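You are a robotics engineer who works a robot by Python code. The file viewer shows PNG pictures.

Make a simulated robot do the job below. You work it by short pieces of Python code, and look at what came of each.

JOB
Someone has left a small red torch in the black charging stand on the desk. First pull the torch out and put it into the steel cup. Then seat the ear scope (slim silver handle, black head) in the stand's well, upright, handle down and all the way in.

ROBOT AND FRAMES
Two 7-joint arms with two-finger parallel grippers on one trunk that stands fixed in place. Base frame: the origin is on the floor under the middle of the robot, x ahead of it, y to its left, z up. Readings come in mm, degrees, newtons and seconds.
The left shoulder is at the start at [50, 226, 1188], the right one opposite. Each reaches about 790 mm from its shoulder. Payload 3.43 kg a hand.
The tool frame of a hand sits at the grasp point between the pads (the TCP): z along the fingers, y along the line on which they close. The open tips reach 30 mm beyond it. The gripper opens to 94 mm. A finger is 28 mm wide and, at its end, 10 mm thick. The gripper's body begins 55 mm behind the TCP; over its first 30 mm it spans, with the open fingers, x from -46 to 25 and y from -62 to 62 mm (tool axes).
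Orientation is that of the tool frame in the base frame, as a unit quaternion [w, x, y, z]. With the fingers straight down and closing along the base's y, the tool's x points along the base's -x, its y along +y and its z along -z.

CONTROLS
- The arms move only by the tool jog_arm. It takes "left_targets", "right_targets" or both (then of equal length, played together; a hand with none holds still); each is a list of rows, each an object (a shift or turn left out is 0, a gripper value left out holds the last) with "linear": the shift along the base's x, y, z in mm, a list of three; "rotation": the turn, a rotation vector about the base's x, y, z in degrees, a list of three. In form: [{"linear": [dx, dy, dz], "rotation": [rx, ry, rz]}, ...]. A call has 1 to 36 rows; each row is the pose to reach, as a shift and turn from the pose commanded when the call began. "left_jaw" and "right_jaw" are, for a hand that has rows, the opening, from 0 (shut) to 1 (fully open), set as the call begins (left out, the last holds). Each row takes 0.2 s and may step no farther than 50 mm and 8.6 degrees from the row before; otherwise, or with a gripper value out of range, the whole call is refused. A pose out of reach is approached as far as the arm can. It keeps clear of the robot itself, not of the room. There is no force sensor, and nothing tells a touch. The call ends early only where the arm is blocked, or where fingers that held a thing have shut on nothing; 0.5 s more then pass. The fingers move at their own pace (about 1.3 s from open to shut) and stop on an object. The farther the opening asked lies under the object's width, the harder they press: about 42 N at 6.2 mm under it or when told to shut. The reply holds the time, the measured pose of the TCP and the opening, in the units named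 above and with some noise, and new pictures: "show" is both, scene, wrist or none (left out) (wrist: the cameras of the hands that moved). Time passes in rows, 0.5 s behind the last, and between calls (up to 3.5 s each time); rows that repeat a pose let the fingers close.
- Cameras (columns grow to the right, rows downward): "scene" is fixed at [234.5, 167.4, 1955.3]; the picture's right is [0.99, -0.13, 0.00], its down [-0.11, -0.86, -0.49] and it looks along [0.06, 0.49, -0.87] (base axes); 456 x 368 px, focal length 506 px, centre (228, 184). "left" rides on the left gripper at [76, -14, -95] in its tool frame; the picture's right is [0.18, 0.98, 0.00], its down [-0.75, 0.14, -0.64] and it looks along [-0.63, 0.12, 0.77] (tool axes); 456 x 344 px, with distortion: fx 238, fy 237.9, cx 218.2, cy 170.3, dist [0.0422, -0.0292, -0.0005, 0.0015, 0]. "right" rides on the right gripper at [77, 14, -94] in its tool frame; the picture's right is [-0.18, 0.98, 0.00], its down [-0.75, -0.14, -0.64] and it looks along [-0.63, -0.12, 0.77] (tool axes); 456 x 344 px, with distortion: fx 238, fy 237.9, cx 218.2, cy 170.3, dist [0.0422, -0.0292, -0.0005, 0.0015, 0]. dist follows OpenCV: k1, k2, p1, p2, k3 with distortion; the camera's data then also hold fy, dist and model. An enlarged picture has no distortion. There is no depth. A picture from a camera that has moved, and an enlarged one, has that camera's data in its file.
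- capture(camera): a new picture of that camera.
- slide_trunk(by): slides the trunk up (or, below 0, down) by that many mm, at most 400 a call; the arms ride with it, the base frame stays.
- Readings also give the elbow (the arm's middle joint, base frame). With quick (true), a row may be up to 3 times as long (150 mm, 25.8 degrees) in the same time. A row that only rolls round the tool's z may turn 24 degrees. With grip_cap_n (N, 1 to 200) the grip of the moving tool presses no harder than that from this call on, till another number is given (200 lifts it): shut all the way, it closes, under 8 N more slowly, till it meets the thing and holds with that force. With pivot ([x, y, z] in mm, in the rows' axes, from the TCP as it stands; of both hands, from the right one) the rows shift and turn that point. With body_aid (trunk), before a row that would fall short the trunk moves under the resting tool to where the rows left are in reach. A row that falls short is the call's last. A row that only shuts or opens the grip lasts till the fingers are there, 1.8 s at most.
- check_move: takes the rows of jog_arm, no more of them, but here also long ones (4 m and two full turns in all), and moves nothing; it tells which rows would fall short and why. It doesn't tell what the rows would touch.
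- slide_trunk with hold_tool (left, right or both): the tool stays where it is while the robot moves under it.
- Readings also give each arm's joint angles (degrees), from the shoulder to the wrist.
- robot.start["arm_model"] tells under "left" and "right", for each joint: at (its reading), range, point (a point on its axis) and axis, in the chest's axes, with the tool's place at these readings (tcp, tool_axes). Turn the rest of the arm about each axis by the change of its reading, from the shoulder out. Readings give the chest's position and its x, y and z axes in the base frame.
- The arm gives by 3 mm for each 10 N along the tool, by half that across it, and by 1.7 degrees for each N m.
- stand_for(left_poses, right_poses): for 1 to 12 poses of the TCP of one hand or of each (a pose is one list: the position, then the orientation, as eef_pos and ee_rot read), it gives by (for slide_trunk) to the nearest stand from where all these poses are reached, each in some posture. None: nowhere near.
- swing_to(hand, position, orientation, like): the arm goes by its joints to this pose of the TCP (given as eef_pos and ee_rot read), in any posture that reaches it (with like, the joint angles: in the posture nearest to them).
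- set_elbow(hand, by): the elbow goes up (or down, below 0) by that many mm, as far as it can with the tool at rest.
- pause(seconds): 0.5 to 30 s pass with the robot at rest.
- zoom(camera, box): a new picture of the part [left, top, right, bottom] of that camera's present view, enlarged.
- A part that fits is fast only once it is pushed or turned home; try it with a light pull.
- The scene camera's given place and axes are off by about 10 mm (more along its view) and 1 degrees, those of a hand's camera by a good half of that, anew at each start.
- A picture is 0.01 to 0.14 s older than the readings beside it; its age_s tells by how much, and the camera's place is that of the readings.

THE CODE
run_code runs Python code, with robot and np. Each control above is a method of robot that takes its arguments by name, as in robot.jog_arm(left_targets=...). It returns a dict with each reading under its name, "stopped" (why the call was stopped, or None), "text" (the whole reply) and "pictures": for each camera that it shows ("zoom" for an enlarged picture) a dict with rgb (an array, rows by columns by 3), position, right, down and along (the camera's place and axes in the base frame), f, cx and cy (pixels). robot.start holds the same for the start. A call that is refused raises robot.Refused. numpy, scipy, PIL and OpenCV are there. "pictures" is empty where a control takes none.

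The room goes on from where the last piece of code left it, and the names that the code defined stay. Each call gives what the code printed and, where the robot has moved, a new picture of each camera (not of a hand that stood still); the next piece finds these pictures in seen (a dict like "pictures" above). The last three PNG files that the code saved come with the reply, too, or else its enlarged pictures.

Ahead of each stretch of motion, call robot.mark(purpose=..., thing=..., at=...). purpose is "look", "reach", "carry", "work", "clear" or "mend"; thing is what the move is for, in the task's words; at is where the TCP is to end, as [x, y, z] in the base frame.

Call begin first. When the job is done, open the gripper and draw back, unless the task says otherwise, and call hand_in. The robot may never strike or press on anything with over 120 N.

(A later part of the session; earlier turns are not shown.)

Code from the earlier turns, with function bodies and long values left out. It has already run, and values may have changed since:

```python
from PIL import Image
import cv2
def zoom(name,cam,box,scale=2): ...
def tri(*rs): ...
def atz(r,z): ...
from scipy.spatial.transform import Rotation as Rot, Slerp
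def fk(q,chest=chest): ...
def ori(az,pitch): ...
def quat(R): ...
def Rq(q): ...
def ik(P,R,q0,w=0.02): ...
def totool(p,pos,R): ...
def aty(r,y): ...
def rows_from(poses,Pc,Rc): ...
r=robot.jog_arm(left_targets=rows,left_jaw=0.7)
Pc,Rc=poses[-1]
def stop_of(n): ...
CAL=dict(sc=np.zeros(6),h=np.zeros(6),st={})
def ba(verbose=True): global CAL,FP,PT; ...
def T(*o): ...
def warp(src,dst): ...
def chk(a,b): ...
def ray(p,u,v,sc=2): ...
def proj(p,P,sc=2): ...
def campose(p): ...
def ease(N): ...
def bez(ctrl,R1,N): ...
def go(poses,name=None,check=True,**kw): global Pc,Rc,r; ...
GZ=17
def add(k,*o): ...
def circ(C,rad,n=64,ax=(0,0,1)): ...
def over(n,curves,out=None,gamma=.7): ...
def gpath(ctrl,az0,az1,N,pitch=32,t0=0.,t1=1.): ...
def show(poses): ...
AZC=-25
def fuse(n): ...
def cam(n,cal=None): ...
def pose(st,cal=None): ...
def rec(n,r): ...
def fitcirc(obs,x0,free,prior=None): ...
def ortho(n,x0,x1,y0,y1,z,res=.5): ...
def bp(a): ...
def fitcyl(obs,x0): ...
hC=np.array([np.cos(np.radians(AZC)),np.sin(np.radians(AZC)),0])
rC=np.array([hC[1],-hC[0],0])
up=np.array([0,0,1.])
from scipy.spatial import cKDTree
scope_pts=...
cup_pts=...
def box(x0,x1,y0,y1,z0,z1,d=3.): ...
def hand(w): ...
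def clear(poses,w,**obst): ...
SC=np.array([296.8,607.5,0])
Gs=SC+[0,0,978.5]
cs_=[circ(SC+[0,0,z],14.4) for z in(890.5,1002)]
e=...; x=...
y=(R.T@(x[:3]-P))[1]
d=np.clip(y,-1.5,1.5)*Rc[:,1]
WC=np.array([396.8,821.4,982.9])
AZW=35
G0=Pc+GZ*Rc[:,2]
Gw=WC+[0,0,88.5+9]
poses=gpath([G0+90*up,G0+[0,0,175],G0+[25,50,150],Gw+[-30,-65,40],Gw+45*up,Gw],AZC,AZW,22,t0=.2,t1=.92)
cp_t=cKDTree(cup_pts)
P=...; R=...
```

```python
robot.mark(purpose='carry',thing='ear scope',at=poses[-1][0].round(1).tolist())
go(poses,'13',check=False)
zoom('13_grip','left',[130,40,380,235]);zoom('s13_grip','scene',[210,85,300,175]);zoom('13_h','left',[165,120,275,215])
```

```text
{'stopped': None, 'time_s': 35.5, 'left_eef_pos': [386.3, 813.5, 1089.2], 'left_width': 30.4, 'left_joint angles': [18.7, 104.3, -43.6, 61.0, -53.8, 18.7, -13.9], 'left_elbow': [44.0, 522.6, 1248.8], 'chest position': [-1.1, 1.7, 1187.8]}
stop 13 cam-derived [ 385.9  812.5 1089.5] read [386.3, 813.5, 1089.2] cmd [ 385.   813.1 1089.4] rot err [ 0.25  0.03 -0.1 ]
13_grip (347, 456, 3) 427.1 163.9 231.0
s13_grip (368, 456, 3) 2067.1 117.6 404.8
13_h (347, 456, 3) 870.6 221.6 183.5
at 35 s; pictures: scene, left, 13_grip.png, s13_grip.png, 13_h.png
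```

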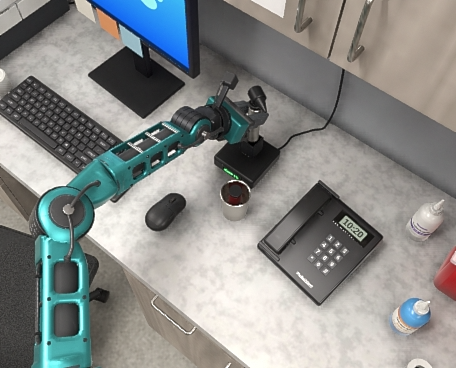

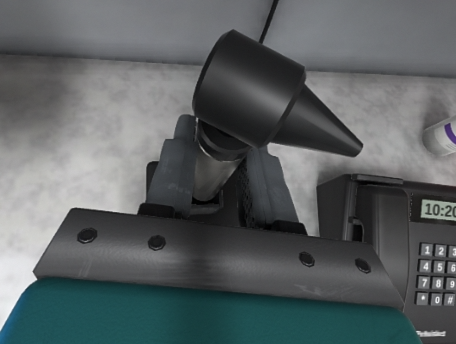

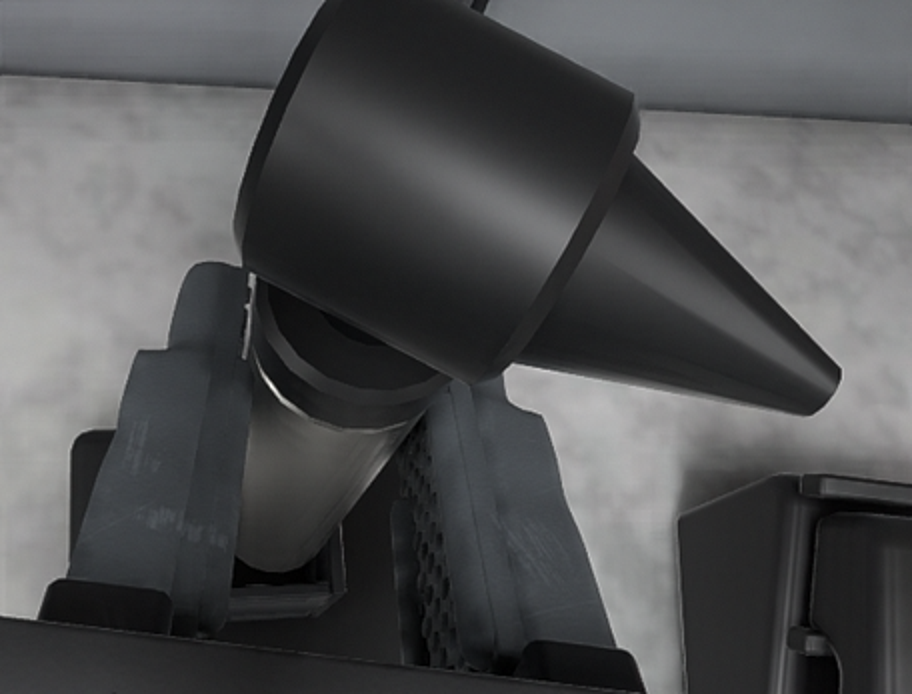

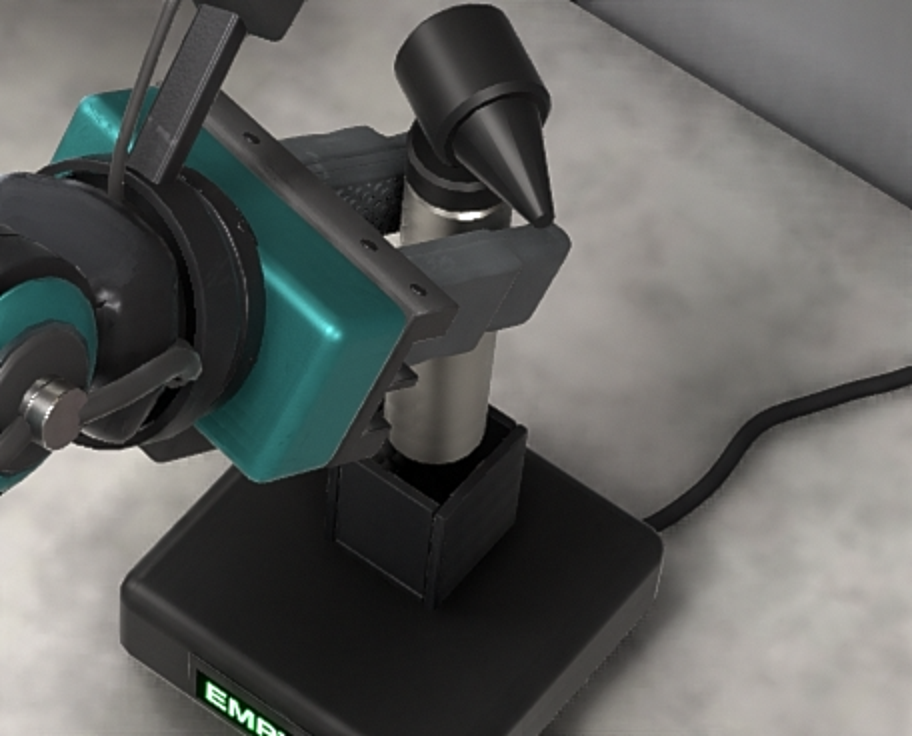

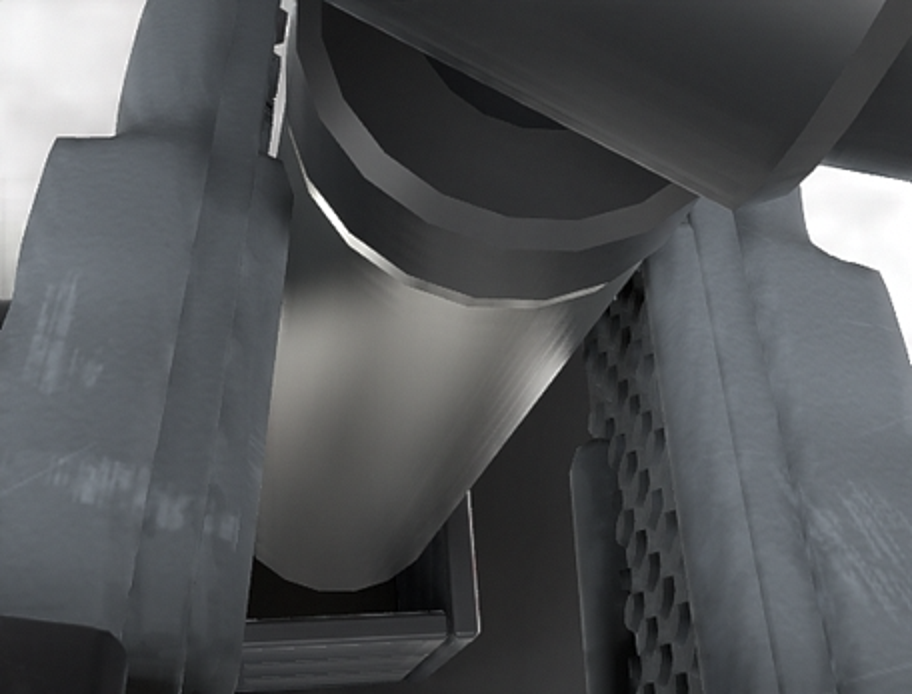

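```python
zoom('13_w','left',[180,175,240,220]);zoom('s13_w','scene',[222,110,286,162])
eu=np.array([np.cos(np.radians(45.1)),np.sin(np.radians(45.1)),0]);er=np.array([eu[1],-eu[0],0])
def sq(C,a):return np.array([C+a*(i*eu+j*er) for i,j in((1,1),(1,-1),(-1,-1),(-1,1),(1,1))])
bo=[('13_h',258,560),('13_h',290,582),('13_h',325,591),('13_h',360,591),('13_h',393,578),('13_h',418,558)]
so=[('s13_grip',440,464),('s13_grip',405,454),('s13_grip',475,449),('s13_grip',487,422)]
c13=cam('13_h');err=atz(ray(c13,447,636),PT['wTR'][2])-PT['wTR'];print('wrist view of wTR off by',err, 'corner',atz(ray(c13,481,637),982.9)-(WC+20*(-eu+er)))
CAL['st']['13']=np.r_[-err,0,0,0]
xb,e=fitcirc(bo+so,[397,821,992,14.4],[0,1,2]);print('bottom',xb,e,'rel well (u,r)',(xb[:3]-WC)@eu,(xb[:3]-WC)@er)
xr,e=fitcirc([('13_h',306,193),('13_h',348,246),('13_h',404,285),('13_h',470,305),('13_h',535,308),('13_h',595,292),('s13_grip',455,222),('s13_grip',420,209)],[397,821,1103,14.4],[0,1,2]);print('ring',xr,e,(xr[:3]-WC)@eu,(xr[:3]-WC)@er)
cs_=[circ(xb[:3],14.4),sq(WC,16),sq(WC,20),circ([xb[0],xb[1],982.9],14.4)]
over('13_w',cs_,gamma=.55);over('s13_w',cs_,gamma=.55)
```

```text
13_w (347, 456, 3) 1808.8 290.2 -33.2
s13_w (368, 456, 3) 3577.6 44.0 523.7
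wrist view of wTR off by [-0.50865688 -0.1250091  -0.04422647] corner [-0.04936534 -0.51577183  0.        ]
bottom [397.5 820.3 991.9  14.4] [ 0.5  0.2 -0.8  0.6 -0.  -0.1  0.3 -0.4 -0.2  0.9] rel well (u,r) -0.2850637220219291 1.2722966141537273
ring [ 397.7  821.2 1101.6   14.4] [ 2.5 -0.2 -1.3 -2.9 -0.3  2.7  0.3  3.4] 0.49361644606593946 0.7786801680877479
at 35 s; pictures: s13_w.png, 13_w_o.png, s13_w_o.png
```

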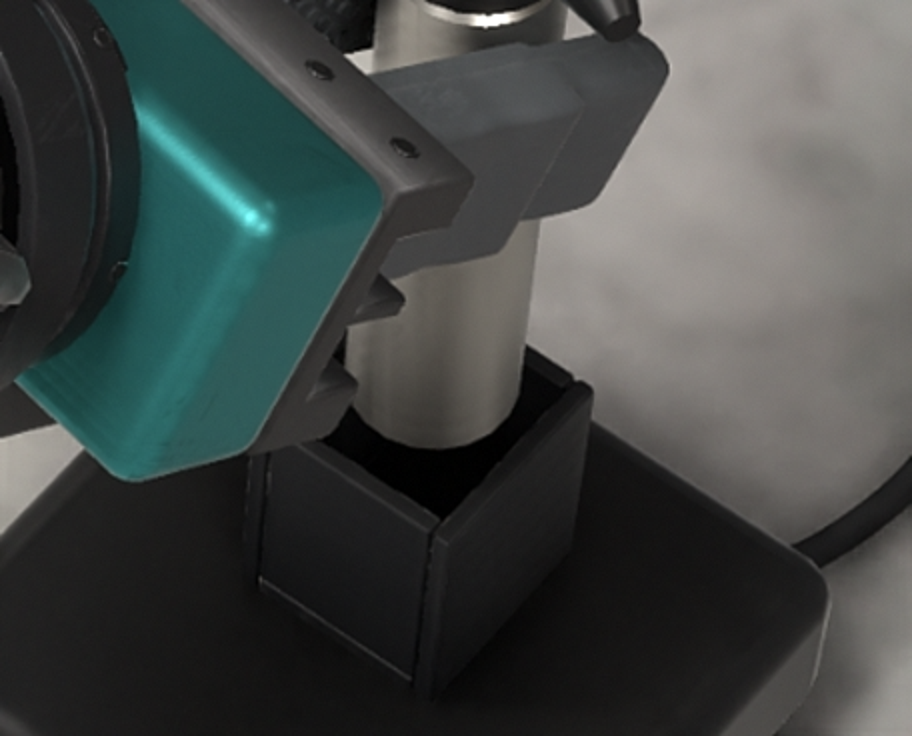

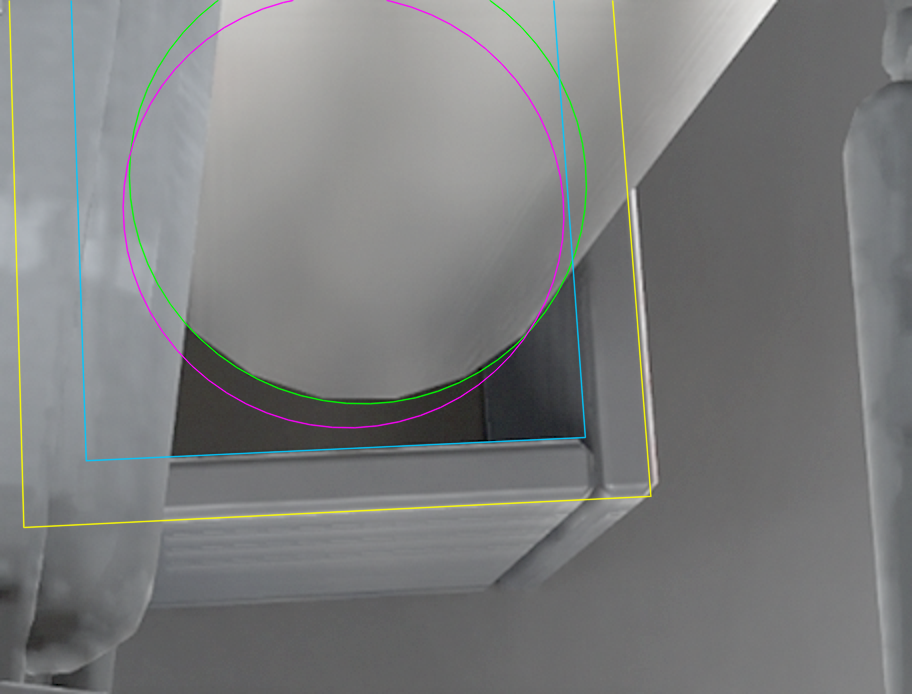

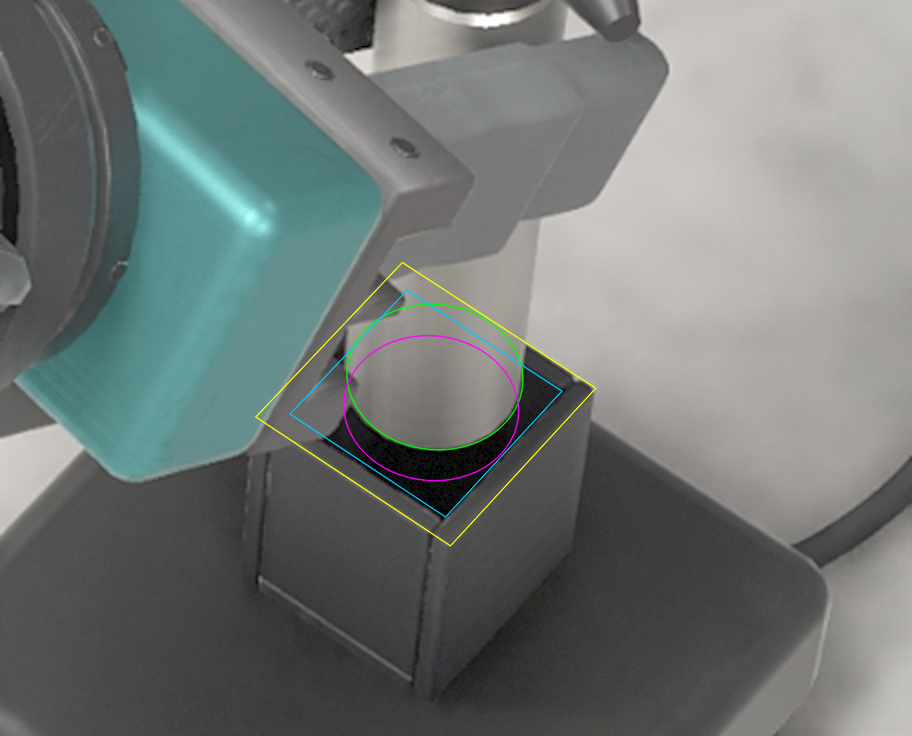

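```python
Ph=Pc.copy();corr=-1.0*er+.4*eu
poses=[(Ph+corr*k-z*up,Rc) for k,z in[(.6,1.5),(1,4.5),(1,8),(1,11.5),(1,15),(1,19),(1,22)]]
robot.mark(purpose='carry',thing='ear scope',at=poses[-1][0].round(1).tolist())
go(poses,'14')
zoom('14_grip','left',[130,40,380,235]);zoom('s14_grip','scene',[205,90,305,190]);zoom('14_h','left',[165,120,275,215])
```

```text
{'stopped': None, 'time_s': 37.4, 'left_eef_pos': [385.2, 813.3, 1066.5], 'left_width': 30.4, 'left_joint angles': [20.2, 102.3, -46.3, 60.6, -52.7, 16.7, -15.9], 'left_elbow': [45.3, 524.8, 1241.5], 'chest position': [-1.1, 1.7, 1187.8]}
stop 14 cam-derived [ 384.8  813.5 1067. ] read [385.2, 813.3, 1066.5] cmd [ 384.6  814.1 1067.4] rot err [ 0.02 -0.02 -0.2 ]
14_grip (347, 456, 3) 427.1 163.9 231.0
s14_grip (368, 456, 3) 1860.4 128.6 345.9
14_h (347, 456, 3) 870.6 221.6 183.5
at 37 s; pictures: scene, left, 14_grip.png, s14_grip.png, 14_h.png
```

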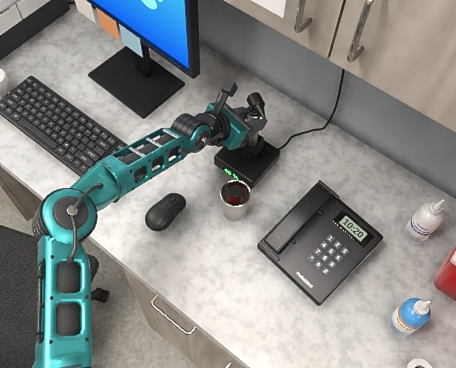

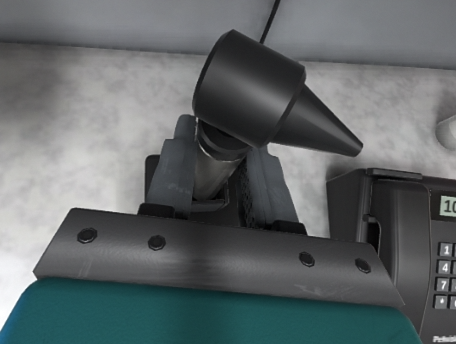

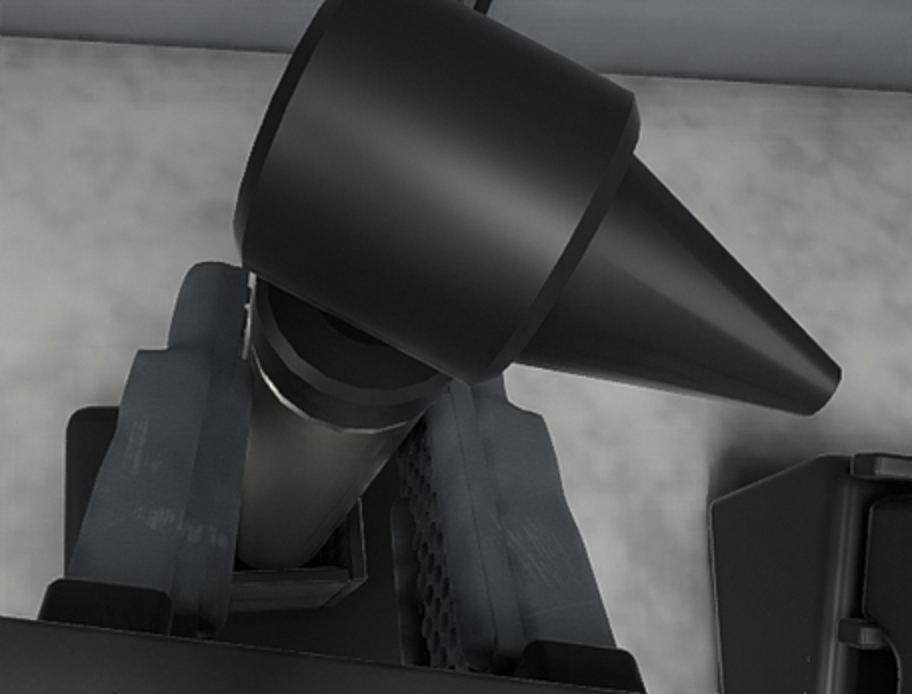

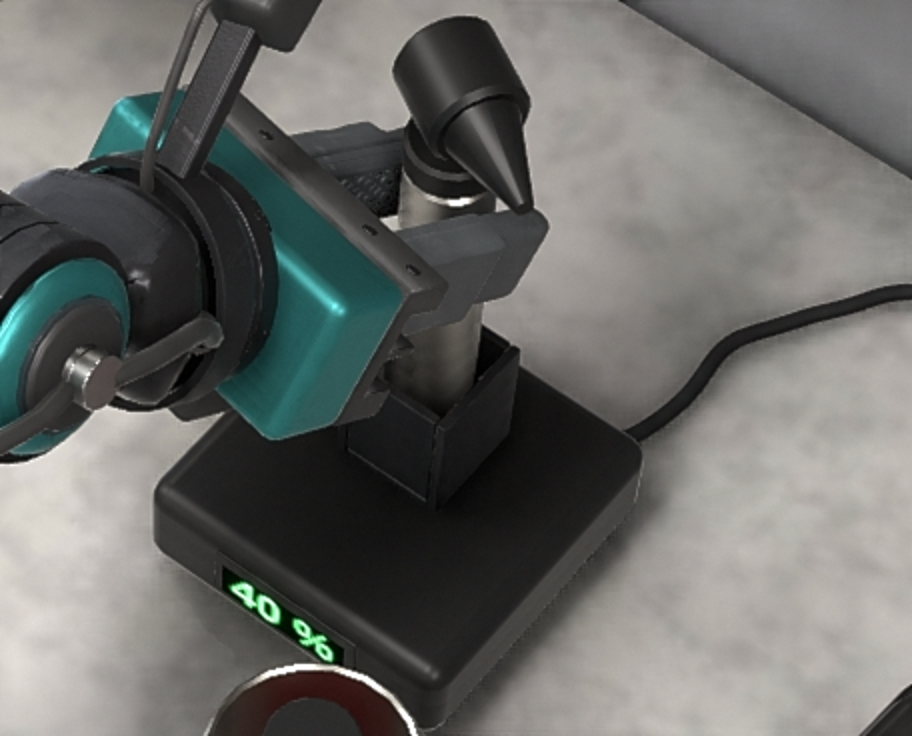

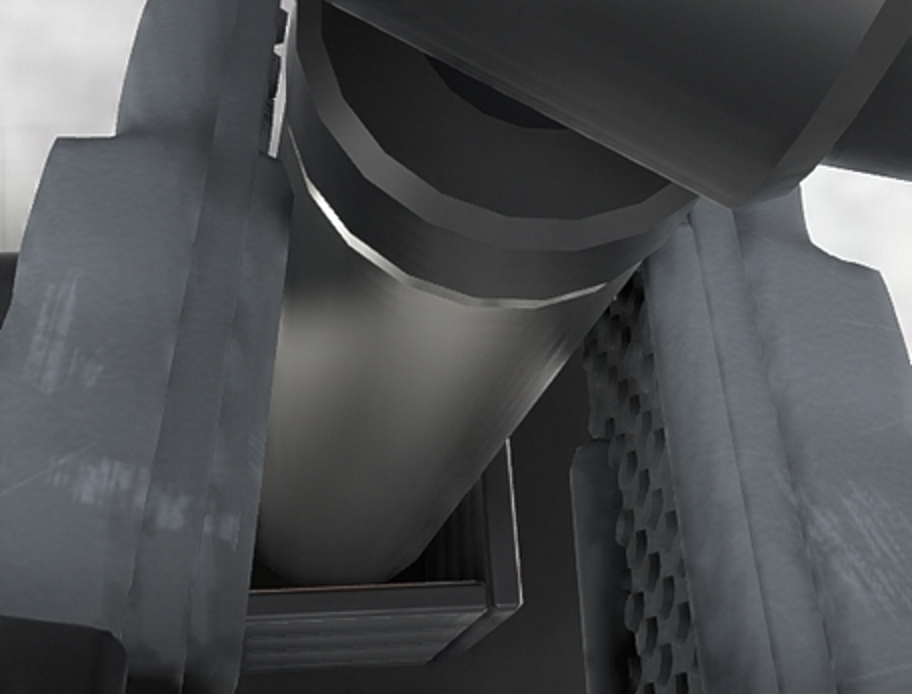

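```python
poses=[(Ph+corr-z*up,Rc) for z in(25,29.5,34,38.5,42,45,47)]
robot.mark(purpose='work',thing='ear scope',at=poses[-1][0].round(1).tolist())
go(poses,'15')
zoom('15_grip','left',[130,40,380,235]);zoom('s15_grip','scene',[205,90,305,190]);zoom('15_h','left',[165,120,275,215])
```

```text
{'stopped': None, 'time_s': 39.1, 'left_eef_pos': [383.8, 814.0, 1042.4], 'left_width': 30.4, 'left_joint angles': [22.0, 100.1, -49.9, 60.2, -50.8, 14.1, -18.6], 'left_elbow': [46.6, 528.0, 1226.1], 'chest position': [-1.0, 1.8, 1187.8]}
stop 15 cam-derived [ 385.4  813.6 1042.7] read [383.8, 814.0, 1042.4] cmd [ 384.6  814.1 1042.4] rot err [ 0.14 -0.05 -0.12]
15_grip (347, 456, 3) 427.1 163.9 231.0
s15_grip (368, 456, 3) 1860.4 128.6 345.9
15_h (347, 456, 3) 870.6 221.6 183.5
at 39 s; pictures: scene, left, 15_grip.png, s15_grip.png, 15_h.png
```

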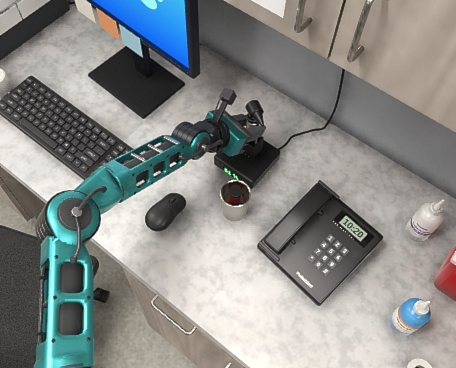

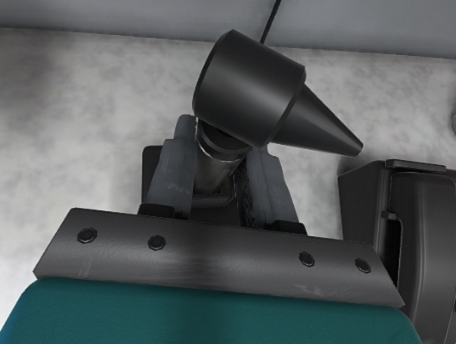

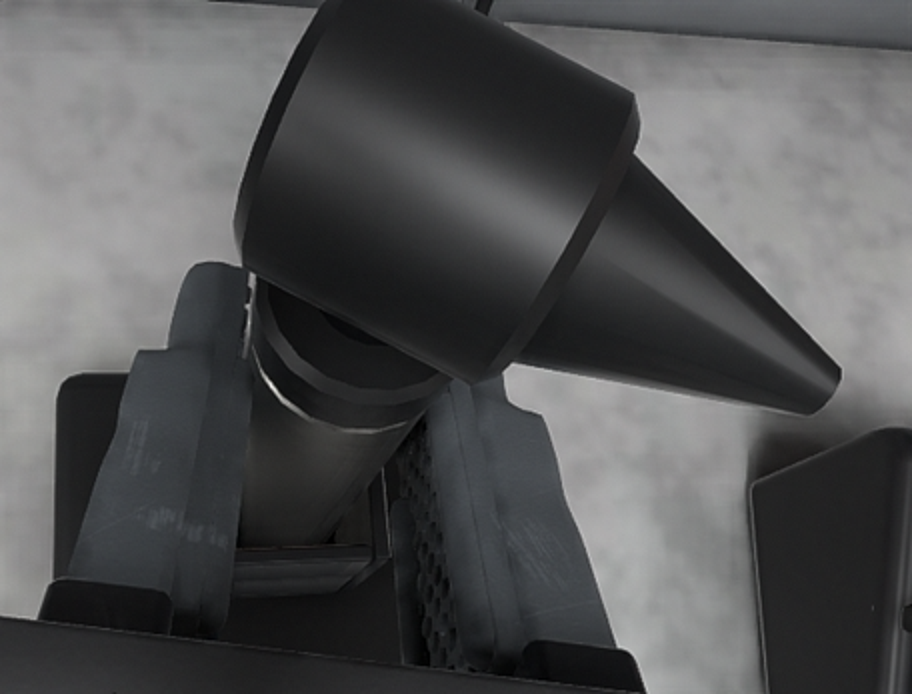

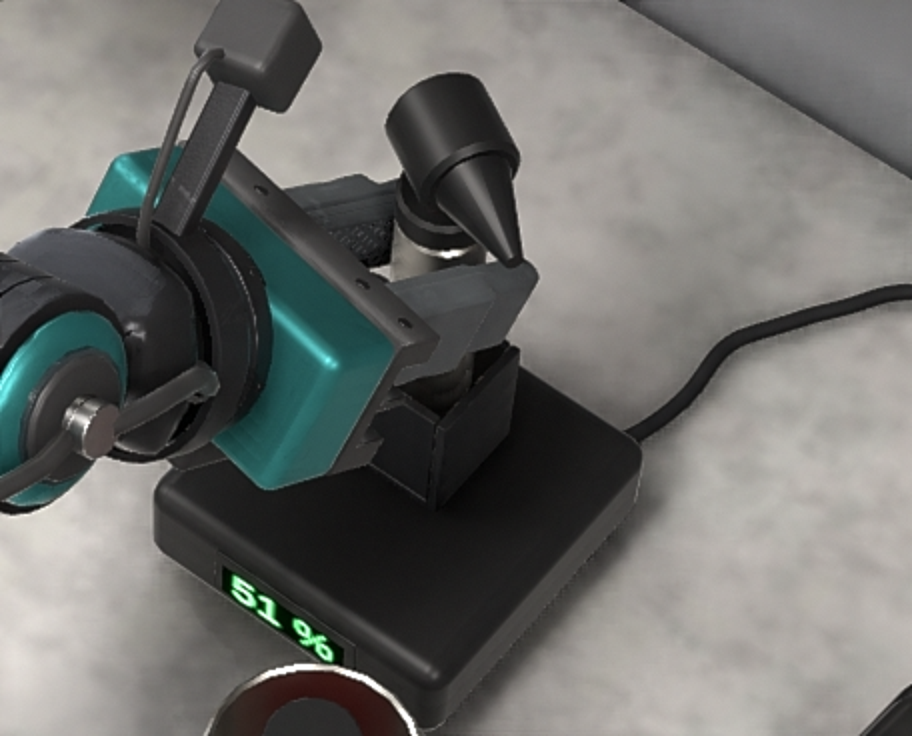

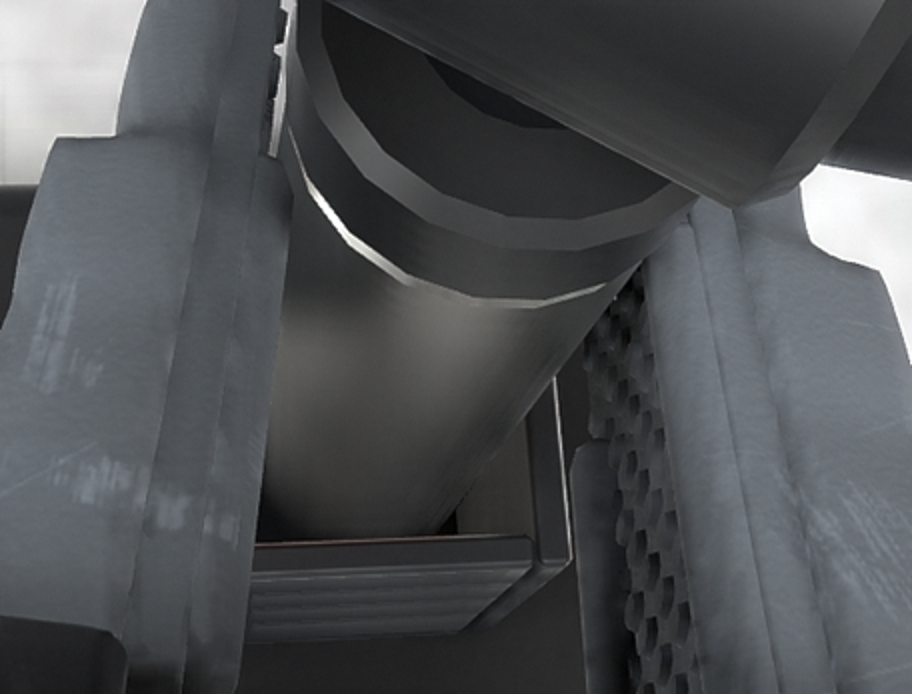

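```python
poses=[(Ph+corr-z*up,Rc) for z in(49.5,52,54,55.7,57)]
robot.mark(purpose='work',thing='ear scope',at=poses[-1][0].round(1).tolist())
go(poses,'16')
zoom('16_grip','left',[130,40,380,235]);zoom('s16_grip','scene',[205,90,305,190]);zoom('16_h','left',[165,120,275,215])
def track(a,b,bx):
    A=cv2.cvtColor(np.array(Image.open(a+'.png')),cv2.COLOR_RGB2GRAY);B=cv2.cvtColor(np.array(Image.open(b+'.png')),cv2.COLOR_RGB2GRAY)
    m=cv2.matchTemplate(B,A[bx[1]:bx[3],bx[0]:bx[2]],cv2.TM_CCOEFF_NORMED);j,i=np.unravel_index(m.argmax(),m.shape)
    sub=lambda a,b,c:(a-c)/(2*(a-2*b+c))
    return np.round([i+sub(*m[j,i-1:i+2])-bx[0],j+sub(*m[j-1:j+2,i])-bx[1]],2),round(float(m.max()),3)
print('head 14->15',track('s14_grip','s15_grip',(400,10,535,130)),'15->16',track('s15_grip','s16_grip',(390,65,530,170)),'hand',track('s15_grip','s16_grip',(260,280,380,400)))
```

```text
{'stopped': None, 'time_s': 40.2, 'left_eef_pos': [383.5, 814.4, 1037.7], 'left_width': 30.4, 'left_joint angles': [22.8, 99.2, -51.0, 59.7, -49.9, 13.4, -19.9], 'left_elbow': [52.2, 526.4, 1222.5], 'chest position': [-1.4, 0.4, 1188.6]}
stop 16 cam-derived [ 384.6  813.4 1036.8] read [383.5, 814.4, 1037.7] cmd [ 384.6  814.1 1032.4] rot err [ 0.41 -0.26 -0.14]
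16_grip (347, 456, 3) 427.1 163.9 231.0
s16_grip (368, 456, 3) 1860.4 128.6 345.9
16_h (347, 456, 3) 870.6 221.6 183.5
head 14->15 (array([-9.25, 56.3 ]), 0.978) 15->16 (array([-1.97, 11.29]), 0.997) hand (array([-1.91, 12.23]), 0.992)
at 40 s; pictures: scene, left, 16_grip.png, s16_grip.png, 16_h.png
```

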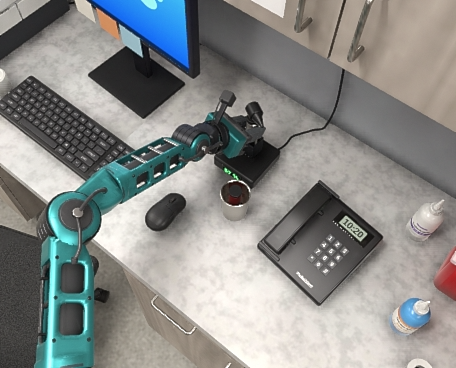

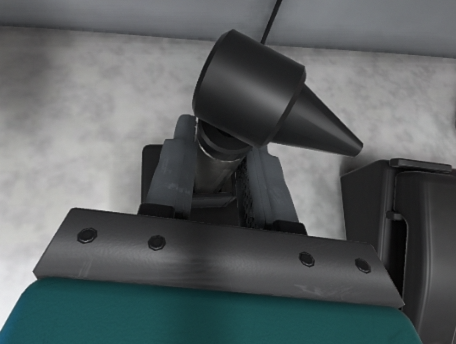

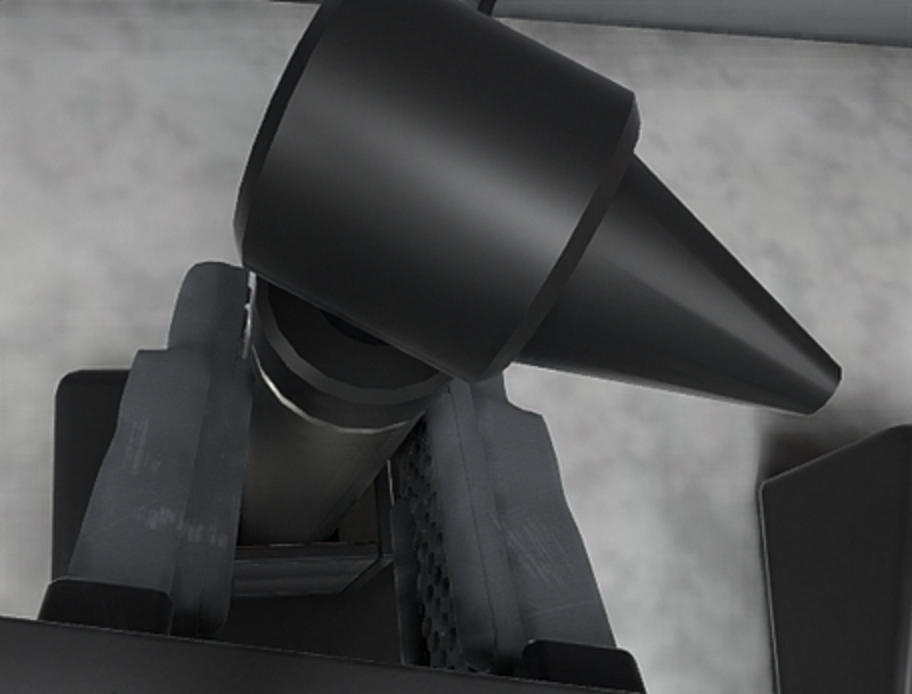

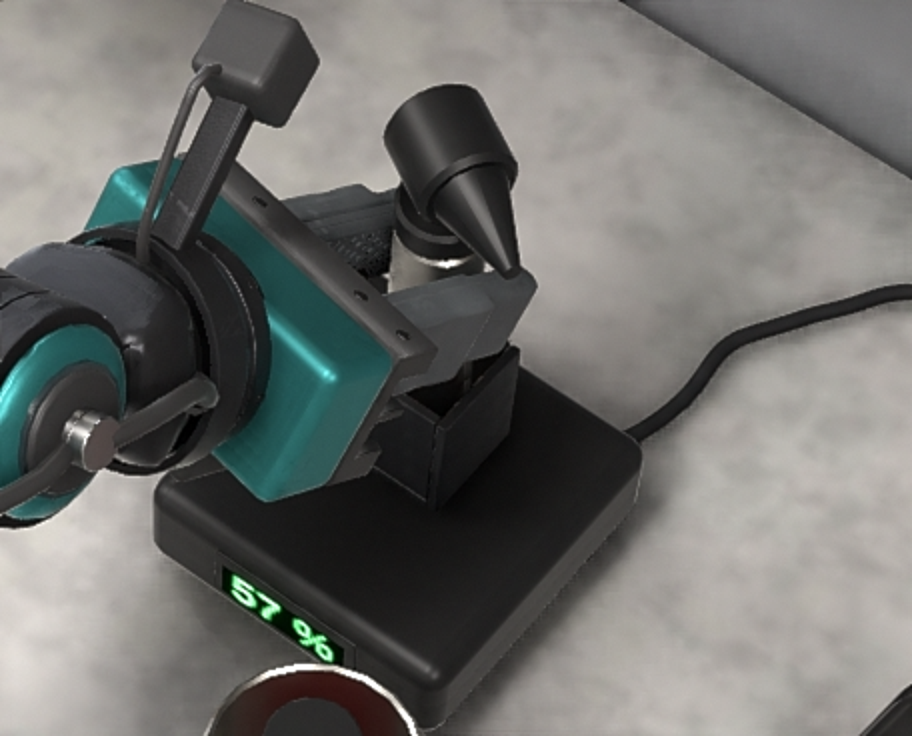

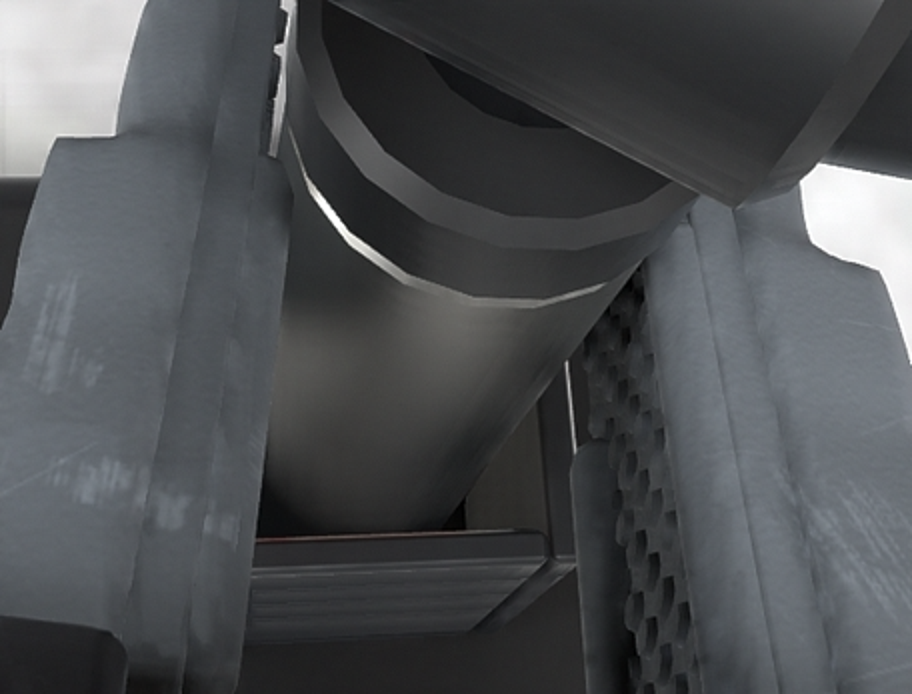

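```python
print('floor from scene',tri(ray(cam('s6_well'),368,328),(WC+16*(eu-er),up)))
poses=[(Ph+corr-z*up,Rc) for z in(54,51.5,50)]
robot.mark(purpose='work',thing='ear scope',at=poses[-1][0].round(1).tolist())
go(poses,'17')
zoom('17_grip','left',[130,40,380,235]);zoom('s17_grip','scene',[205,90,305,190])
print('head 16->17 (2.28 px per mm)',track('s16_grip','s17_grip',(385,75,530,180)),'hand',track('s16_grip','s17_grip',(260,290,380,410)),'stand',track('s16_grip','s17_grip',(560,400,680,560)))
```

```text
floor from scene (array([397.4, 843.9, 936. ]), [0.6, 0.6])
{'stopped': None, 'time_s': 41.1, 'left_eef_pos': [387.3, 813.9, 1039.7], 'left_width': 30.4, 'left_joint angles': [22.1, 99.6, -49.9, 59.8, -50.7, 14.2, -19.0], 'left_elbow': [50.7, 526.9, 1226.2], 'chest position': [0.2, 0.9, 1188.1]}
stop 17 cam-derived [ 384.9  813.4 1039.6] read [387.3, 813.9, 1039.7] cmd [ 384.6  814.1 1039.4] rot err [ 0.17  0.03 -0.13]
17_grip (347, 456, 3) 427.1 163.9 231.0
s17_grip (368, 456, 3) 1860.4 128.6 345.9
head 16->17 (2.28 px per mm) (array([ 1.96, -2.59]), 0.997) hand (array([ 2.2 , -4.96]), 0.992) stand (array([-0.04, -0.02]), 1.0)
at 41 s; pictures: scene, 17_grip.png, s17_grip.png
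```

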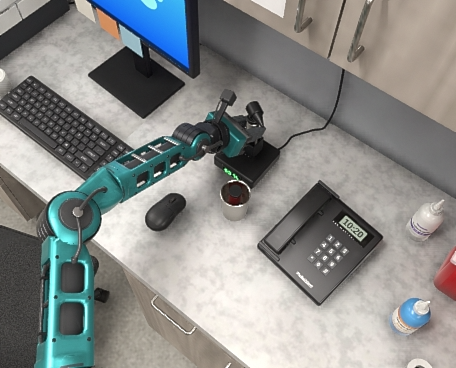

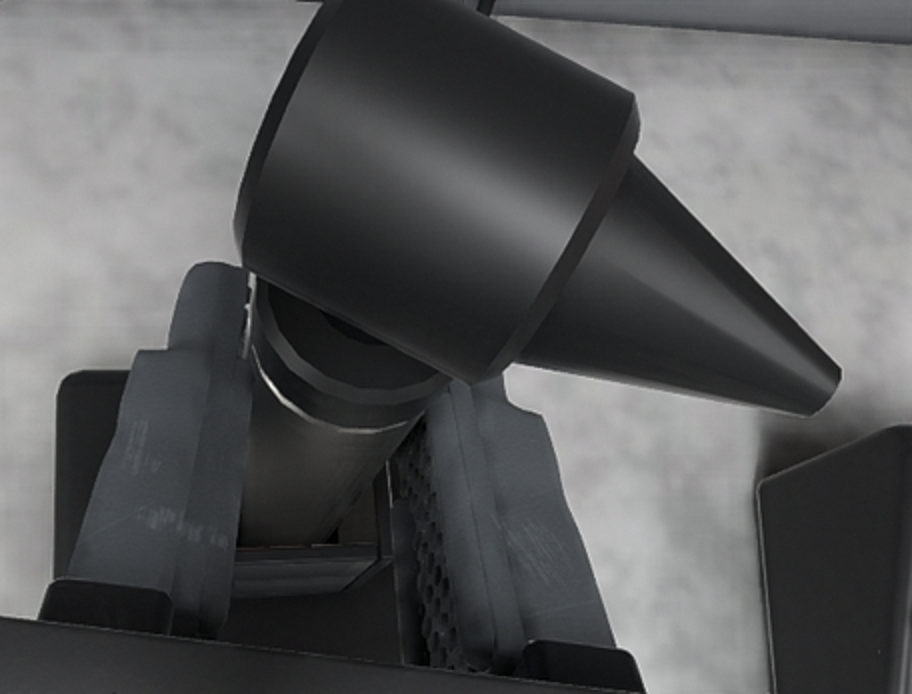

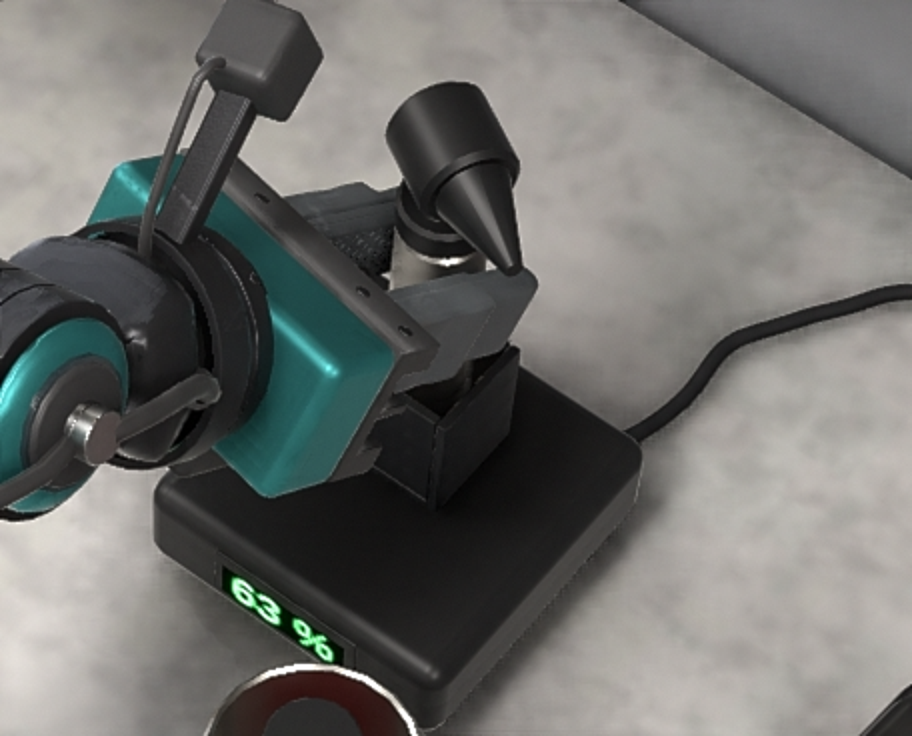

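```python
for a,b,bx in[('2_full','1_full',(215,275,760,850)),('2_full','1_full',(395,440,690,740)),('7_full','1_full',(325,365,545,585)),('6_full','2_full',(400,450,700,745)),('11_full','full0',(330,400,500,550)),('6_full','full0',(370,430,470,520)),('13_full','2_full',(380,450,920,990))]:
    zs=np.arange(880,900,.5);sc_=[np.corrcoef(bp(ortho(a,*bx,z)).ravel(),bp(ortho(b,*bx,z)).ravel())[0,1] for z in zs];print(a,b,zs[np.argmax(sc_)],round(max(sc_),2))
cs_=[sq(WC+[0,0,.5],16.2),sq(np.r_[WC[:2],939.9],16.2),sq(np.r_[WC[:2],937],20.2),sq(WC+[0,0,.5],20.2)]
over('6_well',cs_,gamma=.45);over('s6_well',cs_,gamma=.4)
im=np.array(Image.open('s6_well.png')).astype(float)[150:560,220:560];Image.fromarray(np.clip(im*4,0,255).astype(np.uint8)).resize((680,820),Image.BICUBIC).save('s6_b.png')
```

```text
2_full 1_full 889.5 -0.0
2_full 1_full 899.5 0.04
7_full 1_full 889.0 0.89
6_full 2_full 899.5 0.25
11_full full0 892.5 0.13
6_full full0 880.0 0.16
13_full 2_full 888.0 0.94
at 41 s; pictures: 6_well_o.png, s6_well_o.png, s6_b.png
```

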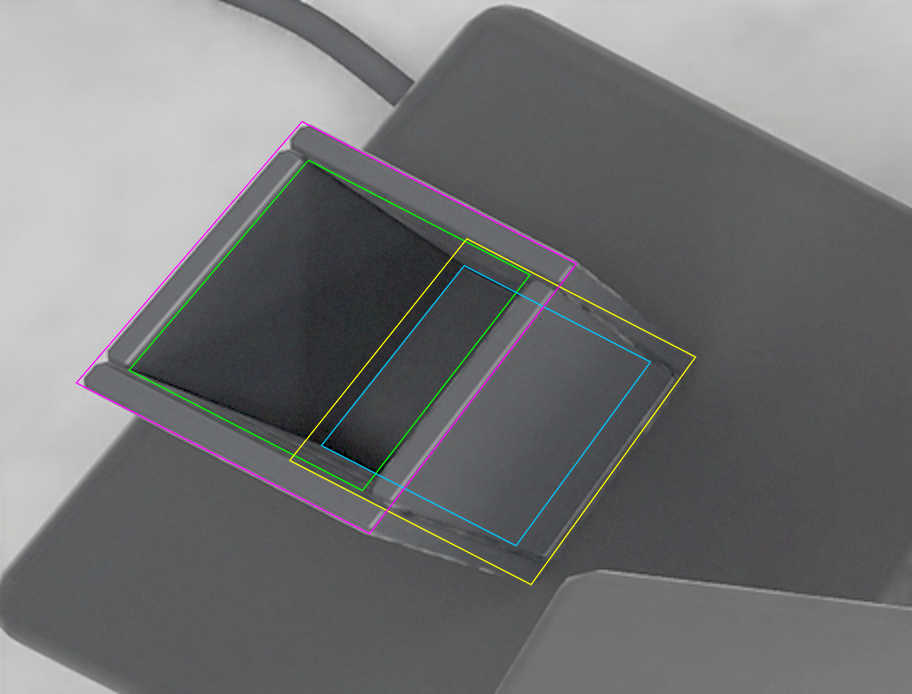

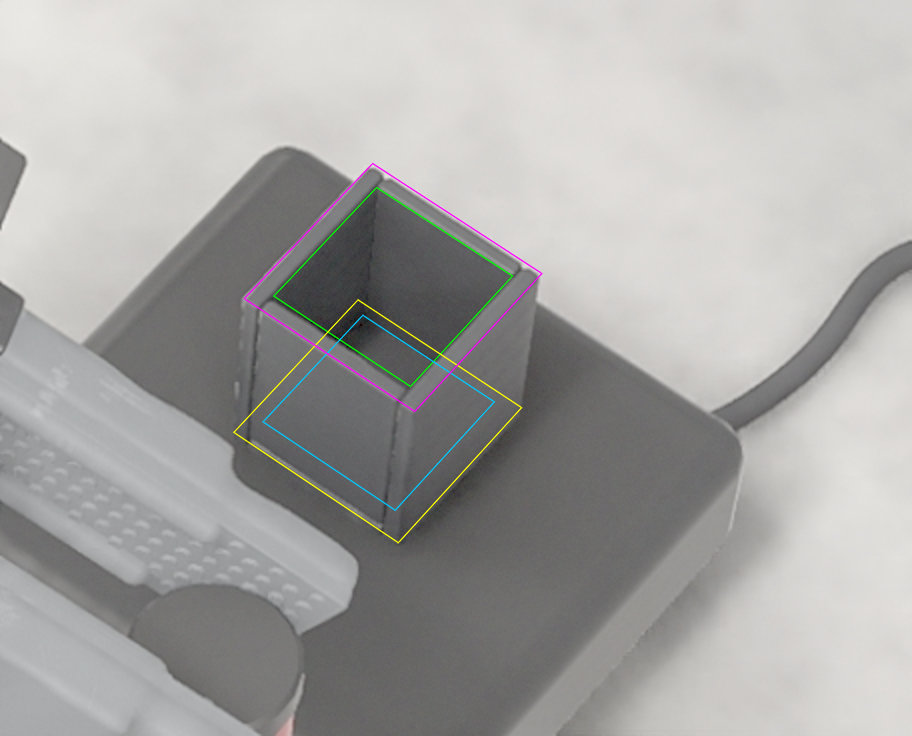

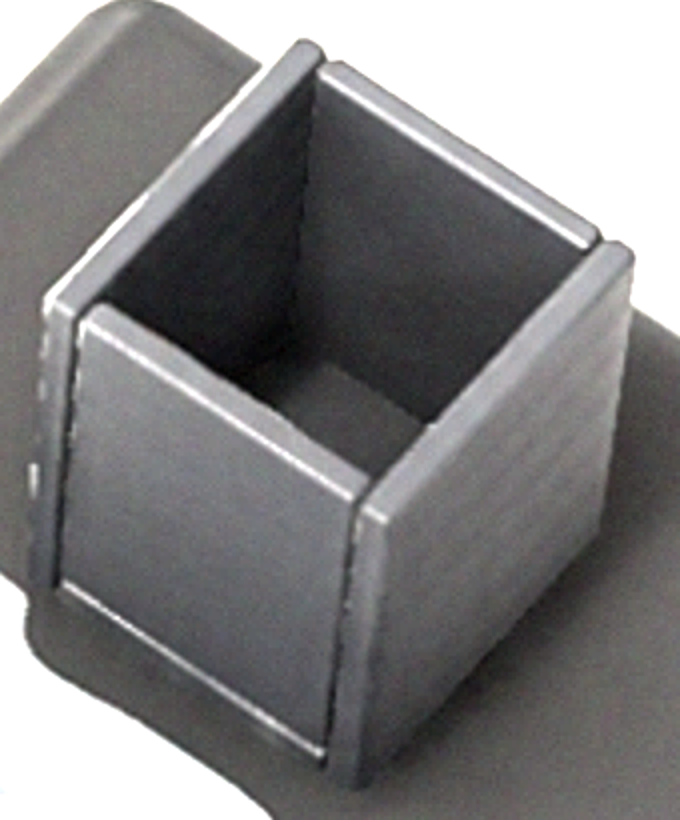

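```python
poses=[(Ph+corr-z*up,Rc) for z in(52,54)]
robot.mark(purpose='work',thing='ear scope',at=poses[-1][0].round(1).tolist())
go(poses,'18')
zoom('s18_grip','scene',[205,90,305,190]);d18=track('s16_grip','s18_grip',(385,75,530,180));print('head vs pressed',d18)
if abs(d18[0][1])<2.5:
    robot.mark(purpose='clear',thing='ear scope',at=Pc.round(1).tolist())
    go([(Pc,Rc)],'19',check=False,left_jaw=0.6)
    zoom('19_grip','left',[130,40,380,235]);zoom('s19_grip','scene',[205,90,305,190]);print('head vs pressed',track('s16_grip','s19_grip',(385,75,530,180)))
```

```text
{'stopped': None, 'time_s': 41.8, 'left_eef_pos': [384.4, 814.1, 1036.9], 'left_width': 30.4, 'left_joint angles': [22.3, 99.4, -50.5, 59.8, -50.4, 13.3, -19.4], 'left_elbow': [49.3, 528.4, 1223.2], 'chest position': [0.0, 0.5, 1188.3]}
stop 18 cam-derived [ 385.   813.3 1037.3] read [384.4, 814.1, 1036.9] cmd [ 384.6  814.1 1035.4] rot err [ 0.53 -0.11 -0.01]
s18_grip (368, 456, 3) 1860.4 128.6 345.9
head vs pressed (array([ 1.81, -2.68]), 0.997)
at 42 s; pictures: scene, s18_grip.png
```

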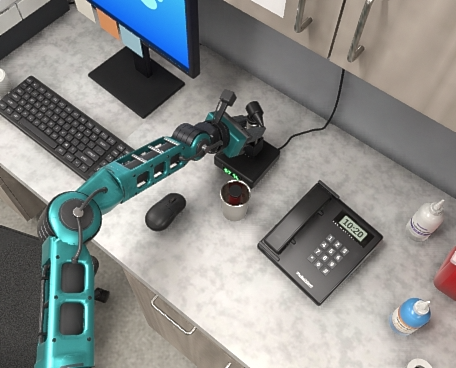

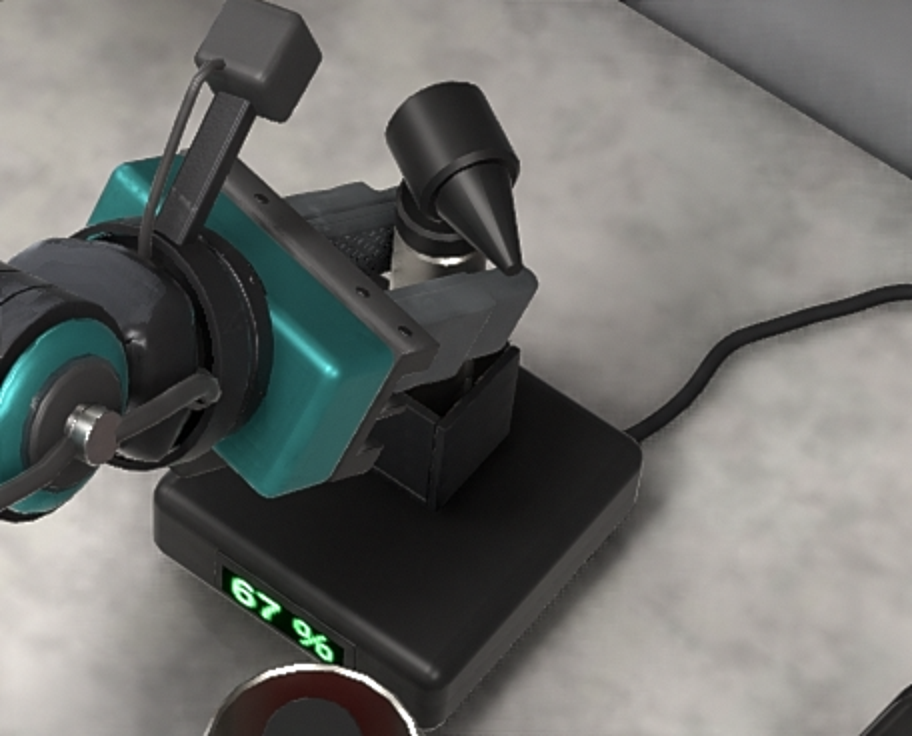

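```python
Pe=Pc-125*Rc[:,2]+np.array([-10,-25,15.])
robot.mark(purpose='clear',thing='ear scope',at=Pe.round(1).tolist())
ang=np.radians(60);Rz=Rot.from_rotvec([0,0,ang]).as_matrix();sp=(scope_pts-SC)@Rz.T+[WC[0],WC[1],49.2]
poses=bez([Pc-85*Rc[:,2],Pe],Rc,9)
clear([(Pc,Rc)]+poses,80,scope=sp,cup=cup_pts)
go([(Pc,Rc)],'19',check=False,left_jaw=0.85)
zoom('19_grip','left',[130,40,380,235])
if r['left_width']>70: go(poses,'20')
zoom('20_grip','left',[120,10,330,200]);zoom('s20','scene',[205,90,305,225])
```

```text
[ 396.  822. 1026.] {'scope': np.float64(23.6), 'cup': np.float64(46.7)}
[ 391.  819. 1030.] {'scope': np.float64(23.6), 'cup': np.float64(47.5)}
[ 380.  811. 1039.] {'scope': np.float64(23.9), 'cup': np.float64(52.5)}
[ 366.  800. 1050.] {'scope': np.float64(27.5), 'cup': np.float64(63.3)}
[ 352.  788. 1061.] {'scope': np.float64(28.5), 'cup': np.float64(74.9)}
[ 339.  777. 1073.] {'scope': np.float64(38.7), 'cup': np.float64(80.3)}
[ 325.  764. 1084.] {'scope': np.float64(55.2), 'cup': np.float64(83.3)}
[ 313.  751. 1095.] {'scope': np.float64(74.0), 'cup': np.float64(91.1)}
[ 304.  741. 1104.] {'scope': np.float64(88.8), 'cup': np.float64(99.0)}
[ 300.  737. 1108.] {'scope': np.float64(95.8), 'cup': np.float64(102.9)}
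{'stopped': None, 'time_s': 42.7, 'left_eef_pos': [384.7, 814.7, 1036.1], 'left_width': 79.6, 'left_joint angles': [22.6, 99.1, -50.5, 59.4, -50.1, 14.1, -19.7], 'left_elbow': [48.3, 528.8, 1222.5], 'chest position': [0.1, 0.7, 1188.2]}
stop 19 cam-derived [ 384.4  813.6 1035.1] read [384.7, 814.7, 1036.1] cmd [ 384.6  814.1 1035.4] rot err [ 0.01 -0.02 -0.12]
19_grip (347, 456, 3) 427.1 163.9 231.0
{'stopped': None, 'time_s': 44.9, 'left_eef_pos': [287.2, 728.9, 1115.8], 'left_width': 79.6, 'left_joint angles': [33.9, 131.1, -70.8, 97.2, -39.8, 4.0, -17.0], 'left_elbow': [-47.4, 466.4, 1345.5], 'chest position': [0.1, 0.5, 1188.2]}
stop 20 cam-derived [ 288.4  728.7 1117.6] read [287.2, 728.9, 1115.8] cmd [ 287.7  728.3 1116.6] rot err [ 0.05 -0.02 -0.07]
20_grip (347, 456, 3) 439.6 215.9 292.0
s20 (368, 456, 3) 1378.1 154.4 256.2
at 45 s; pictures: scene, left, 19_grip.png, 20_grip.png, s20.png
```

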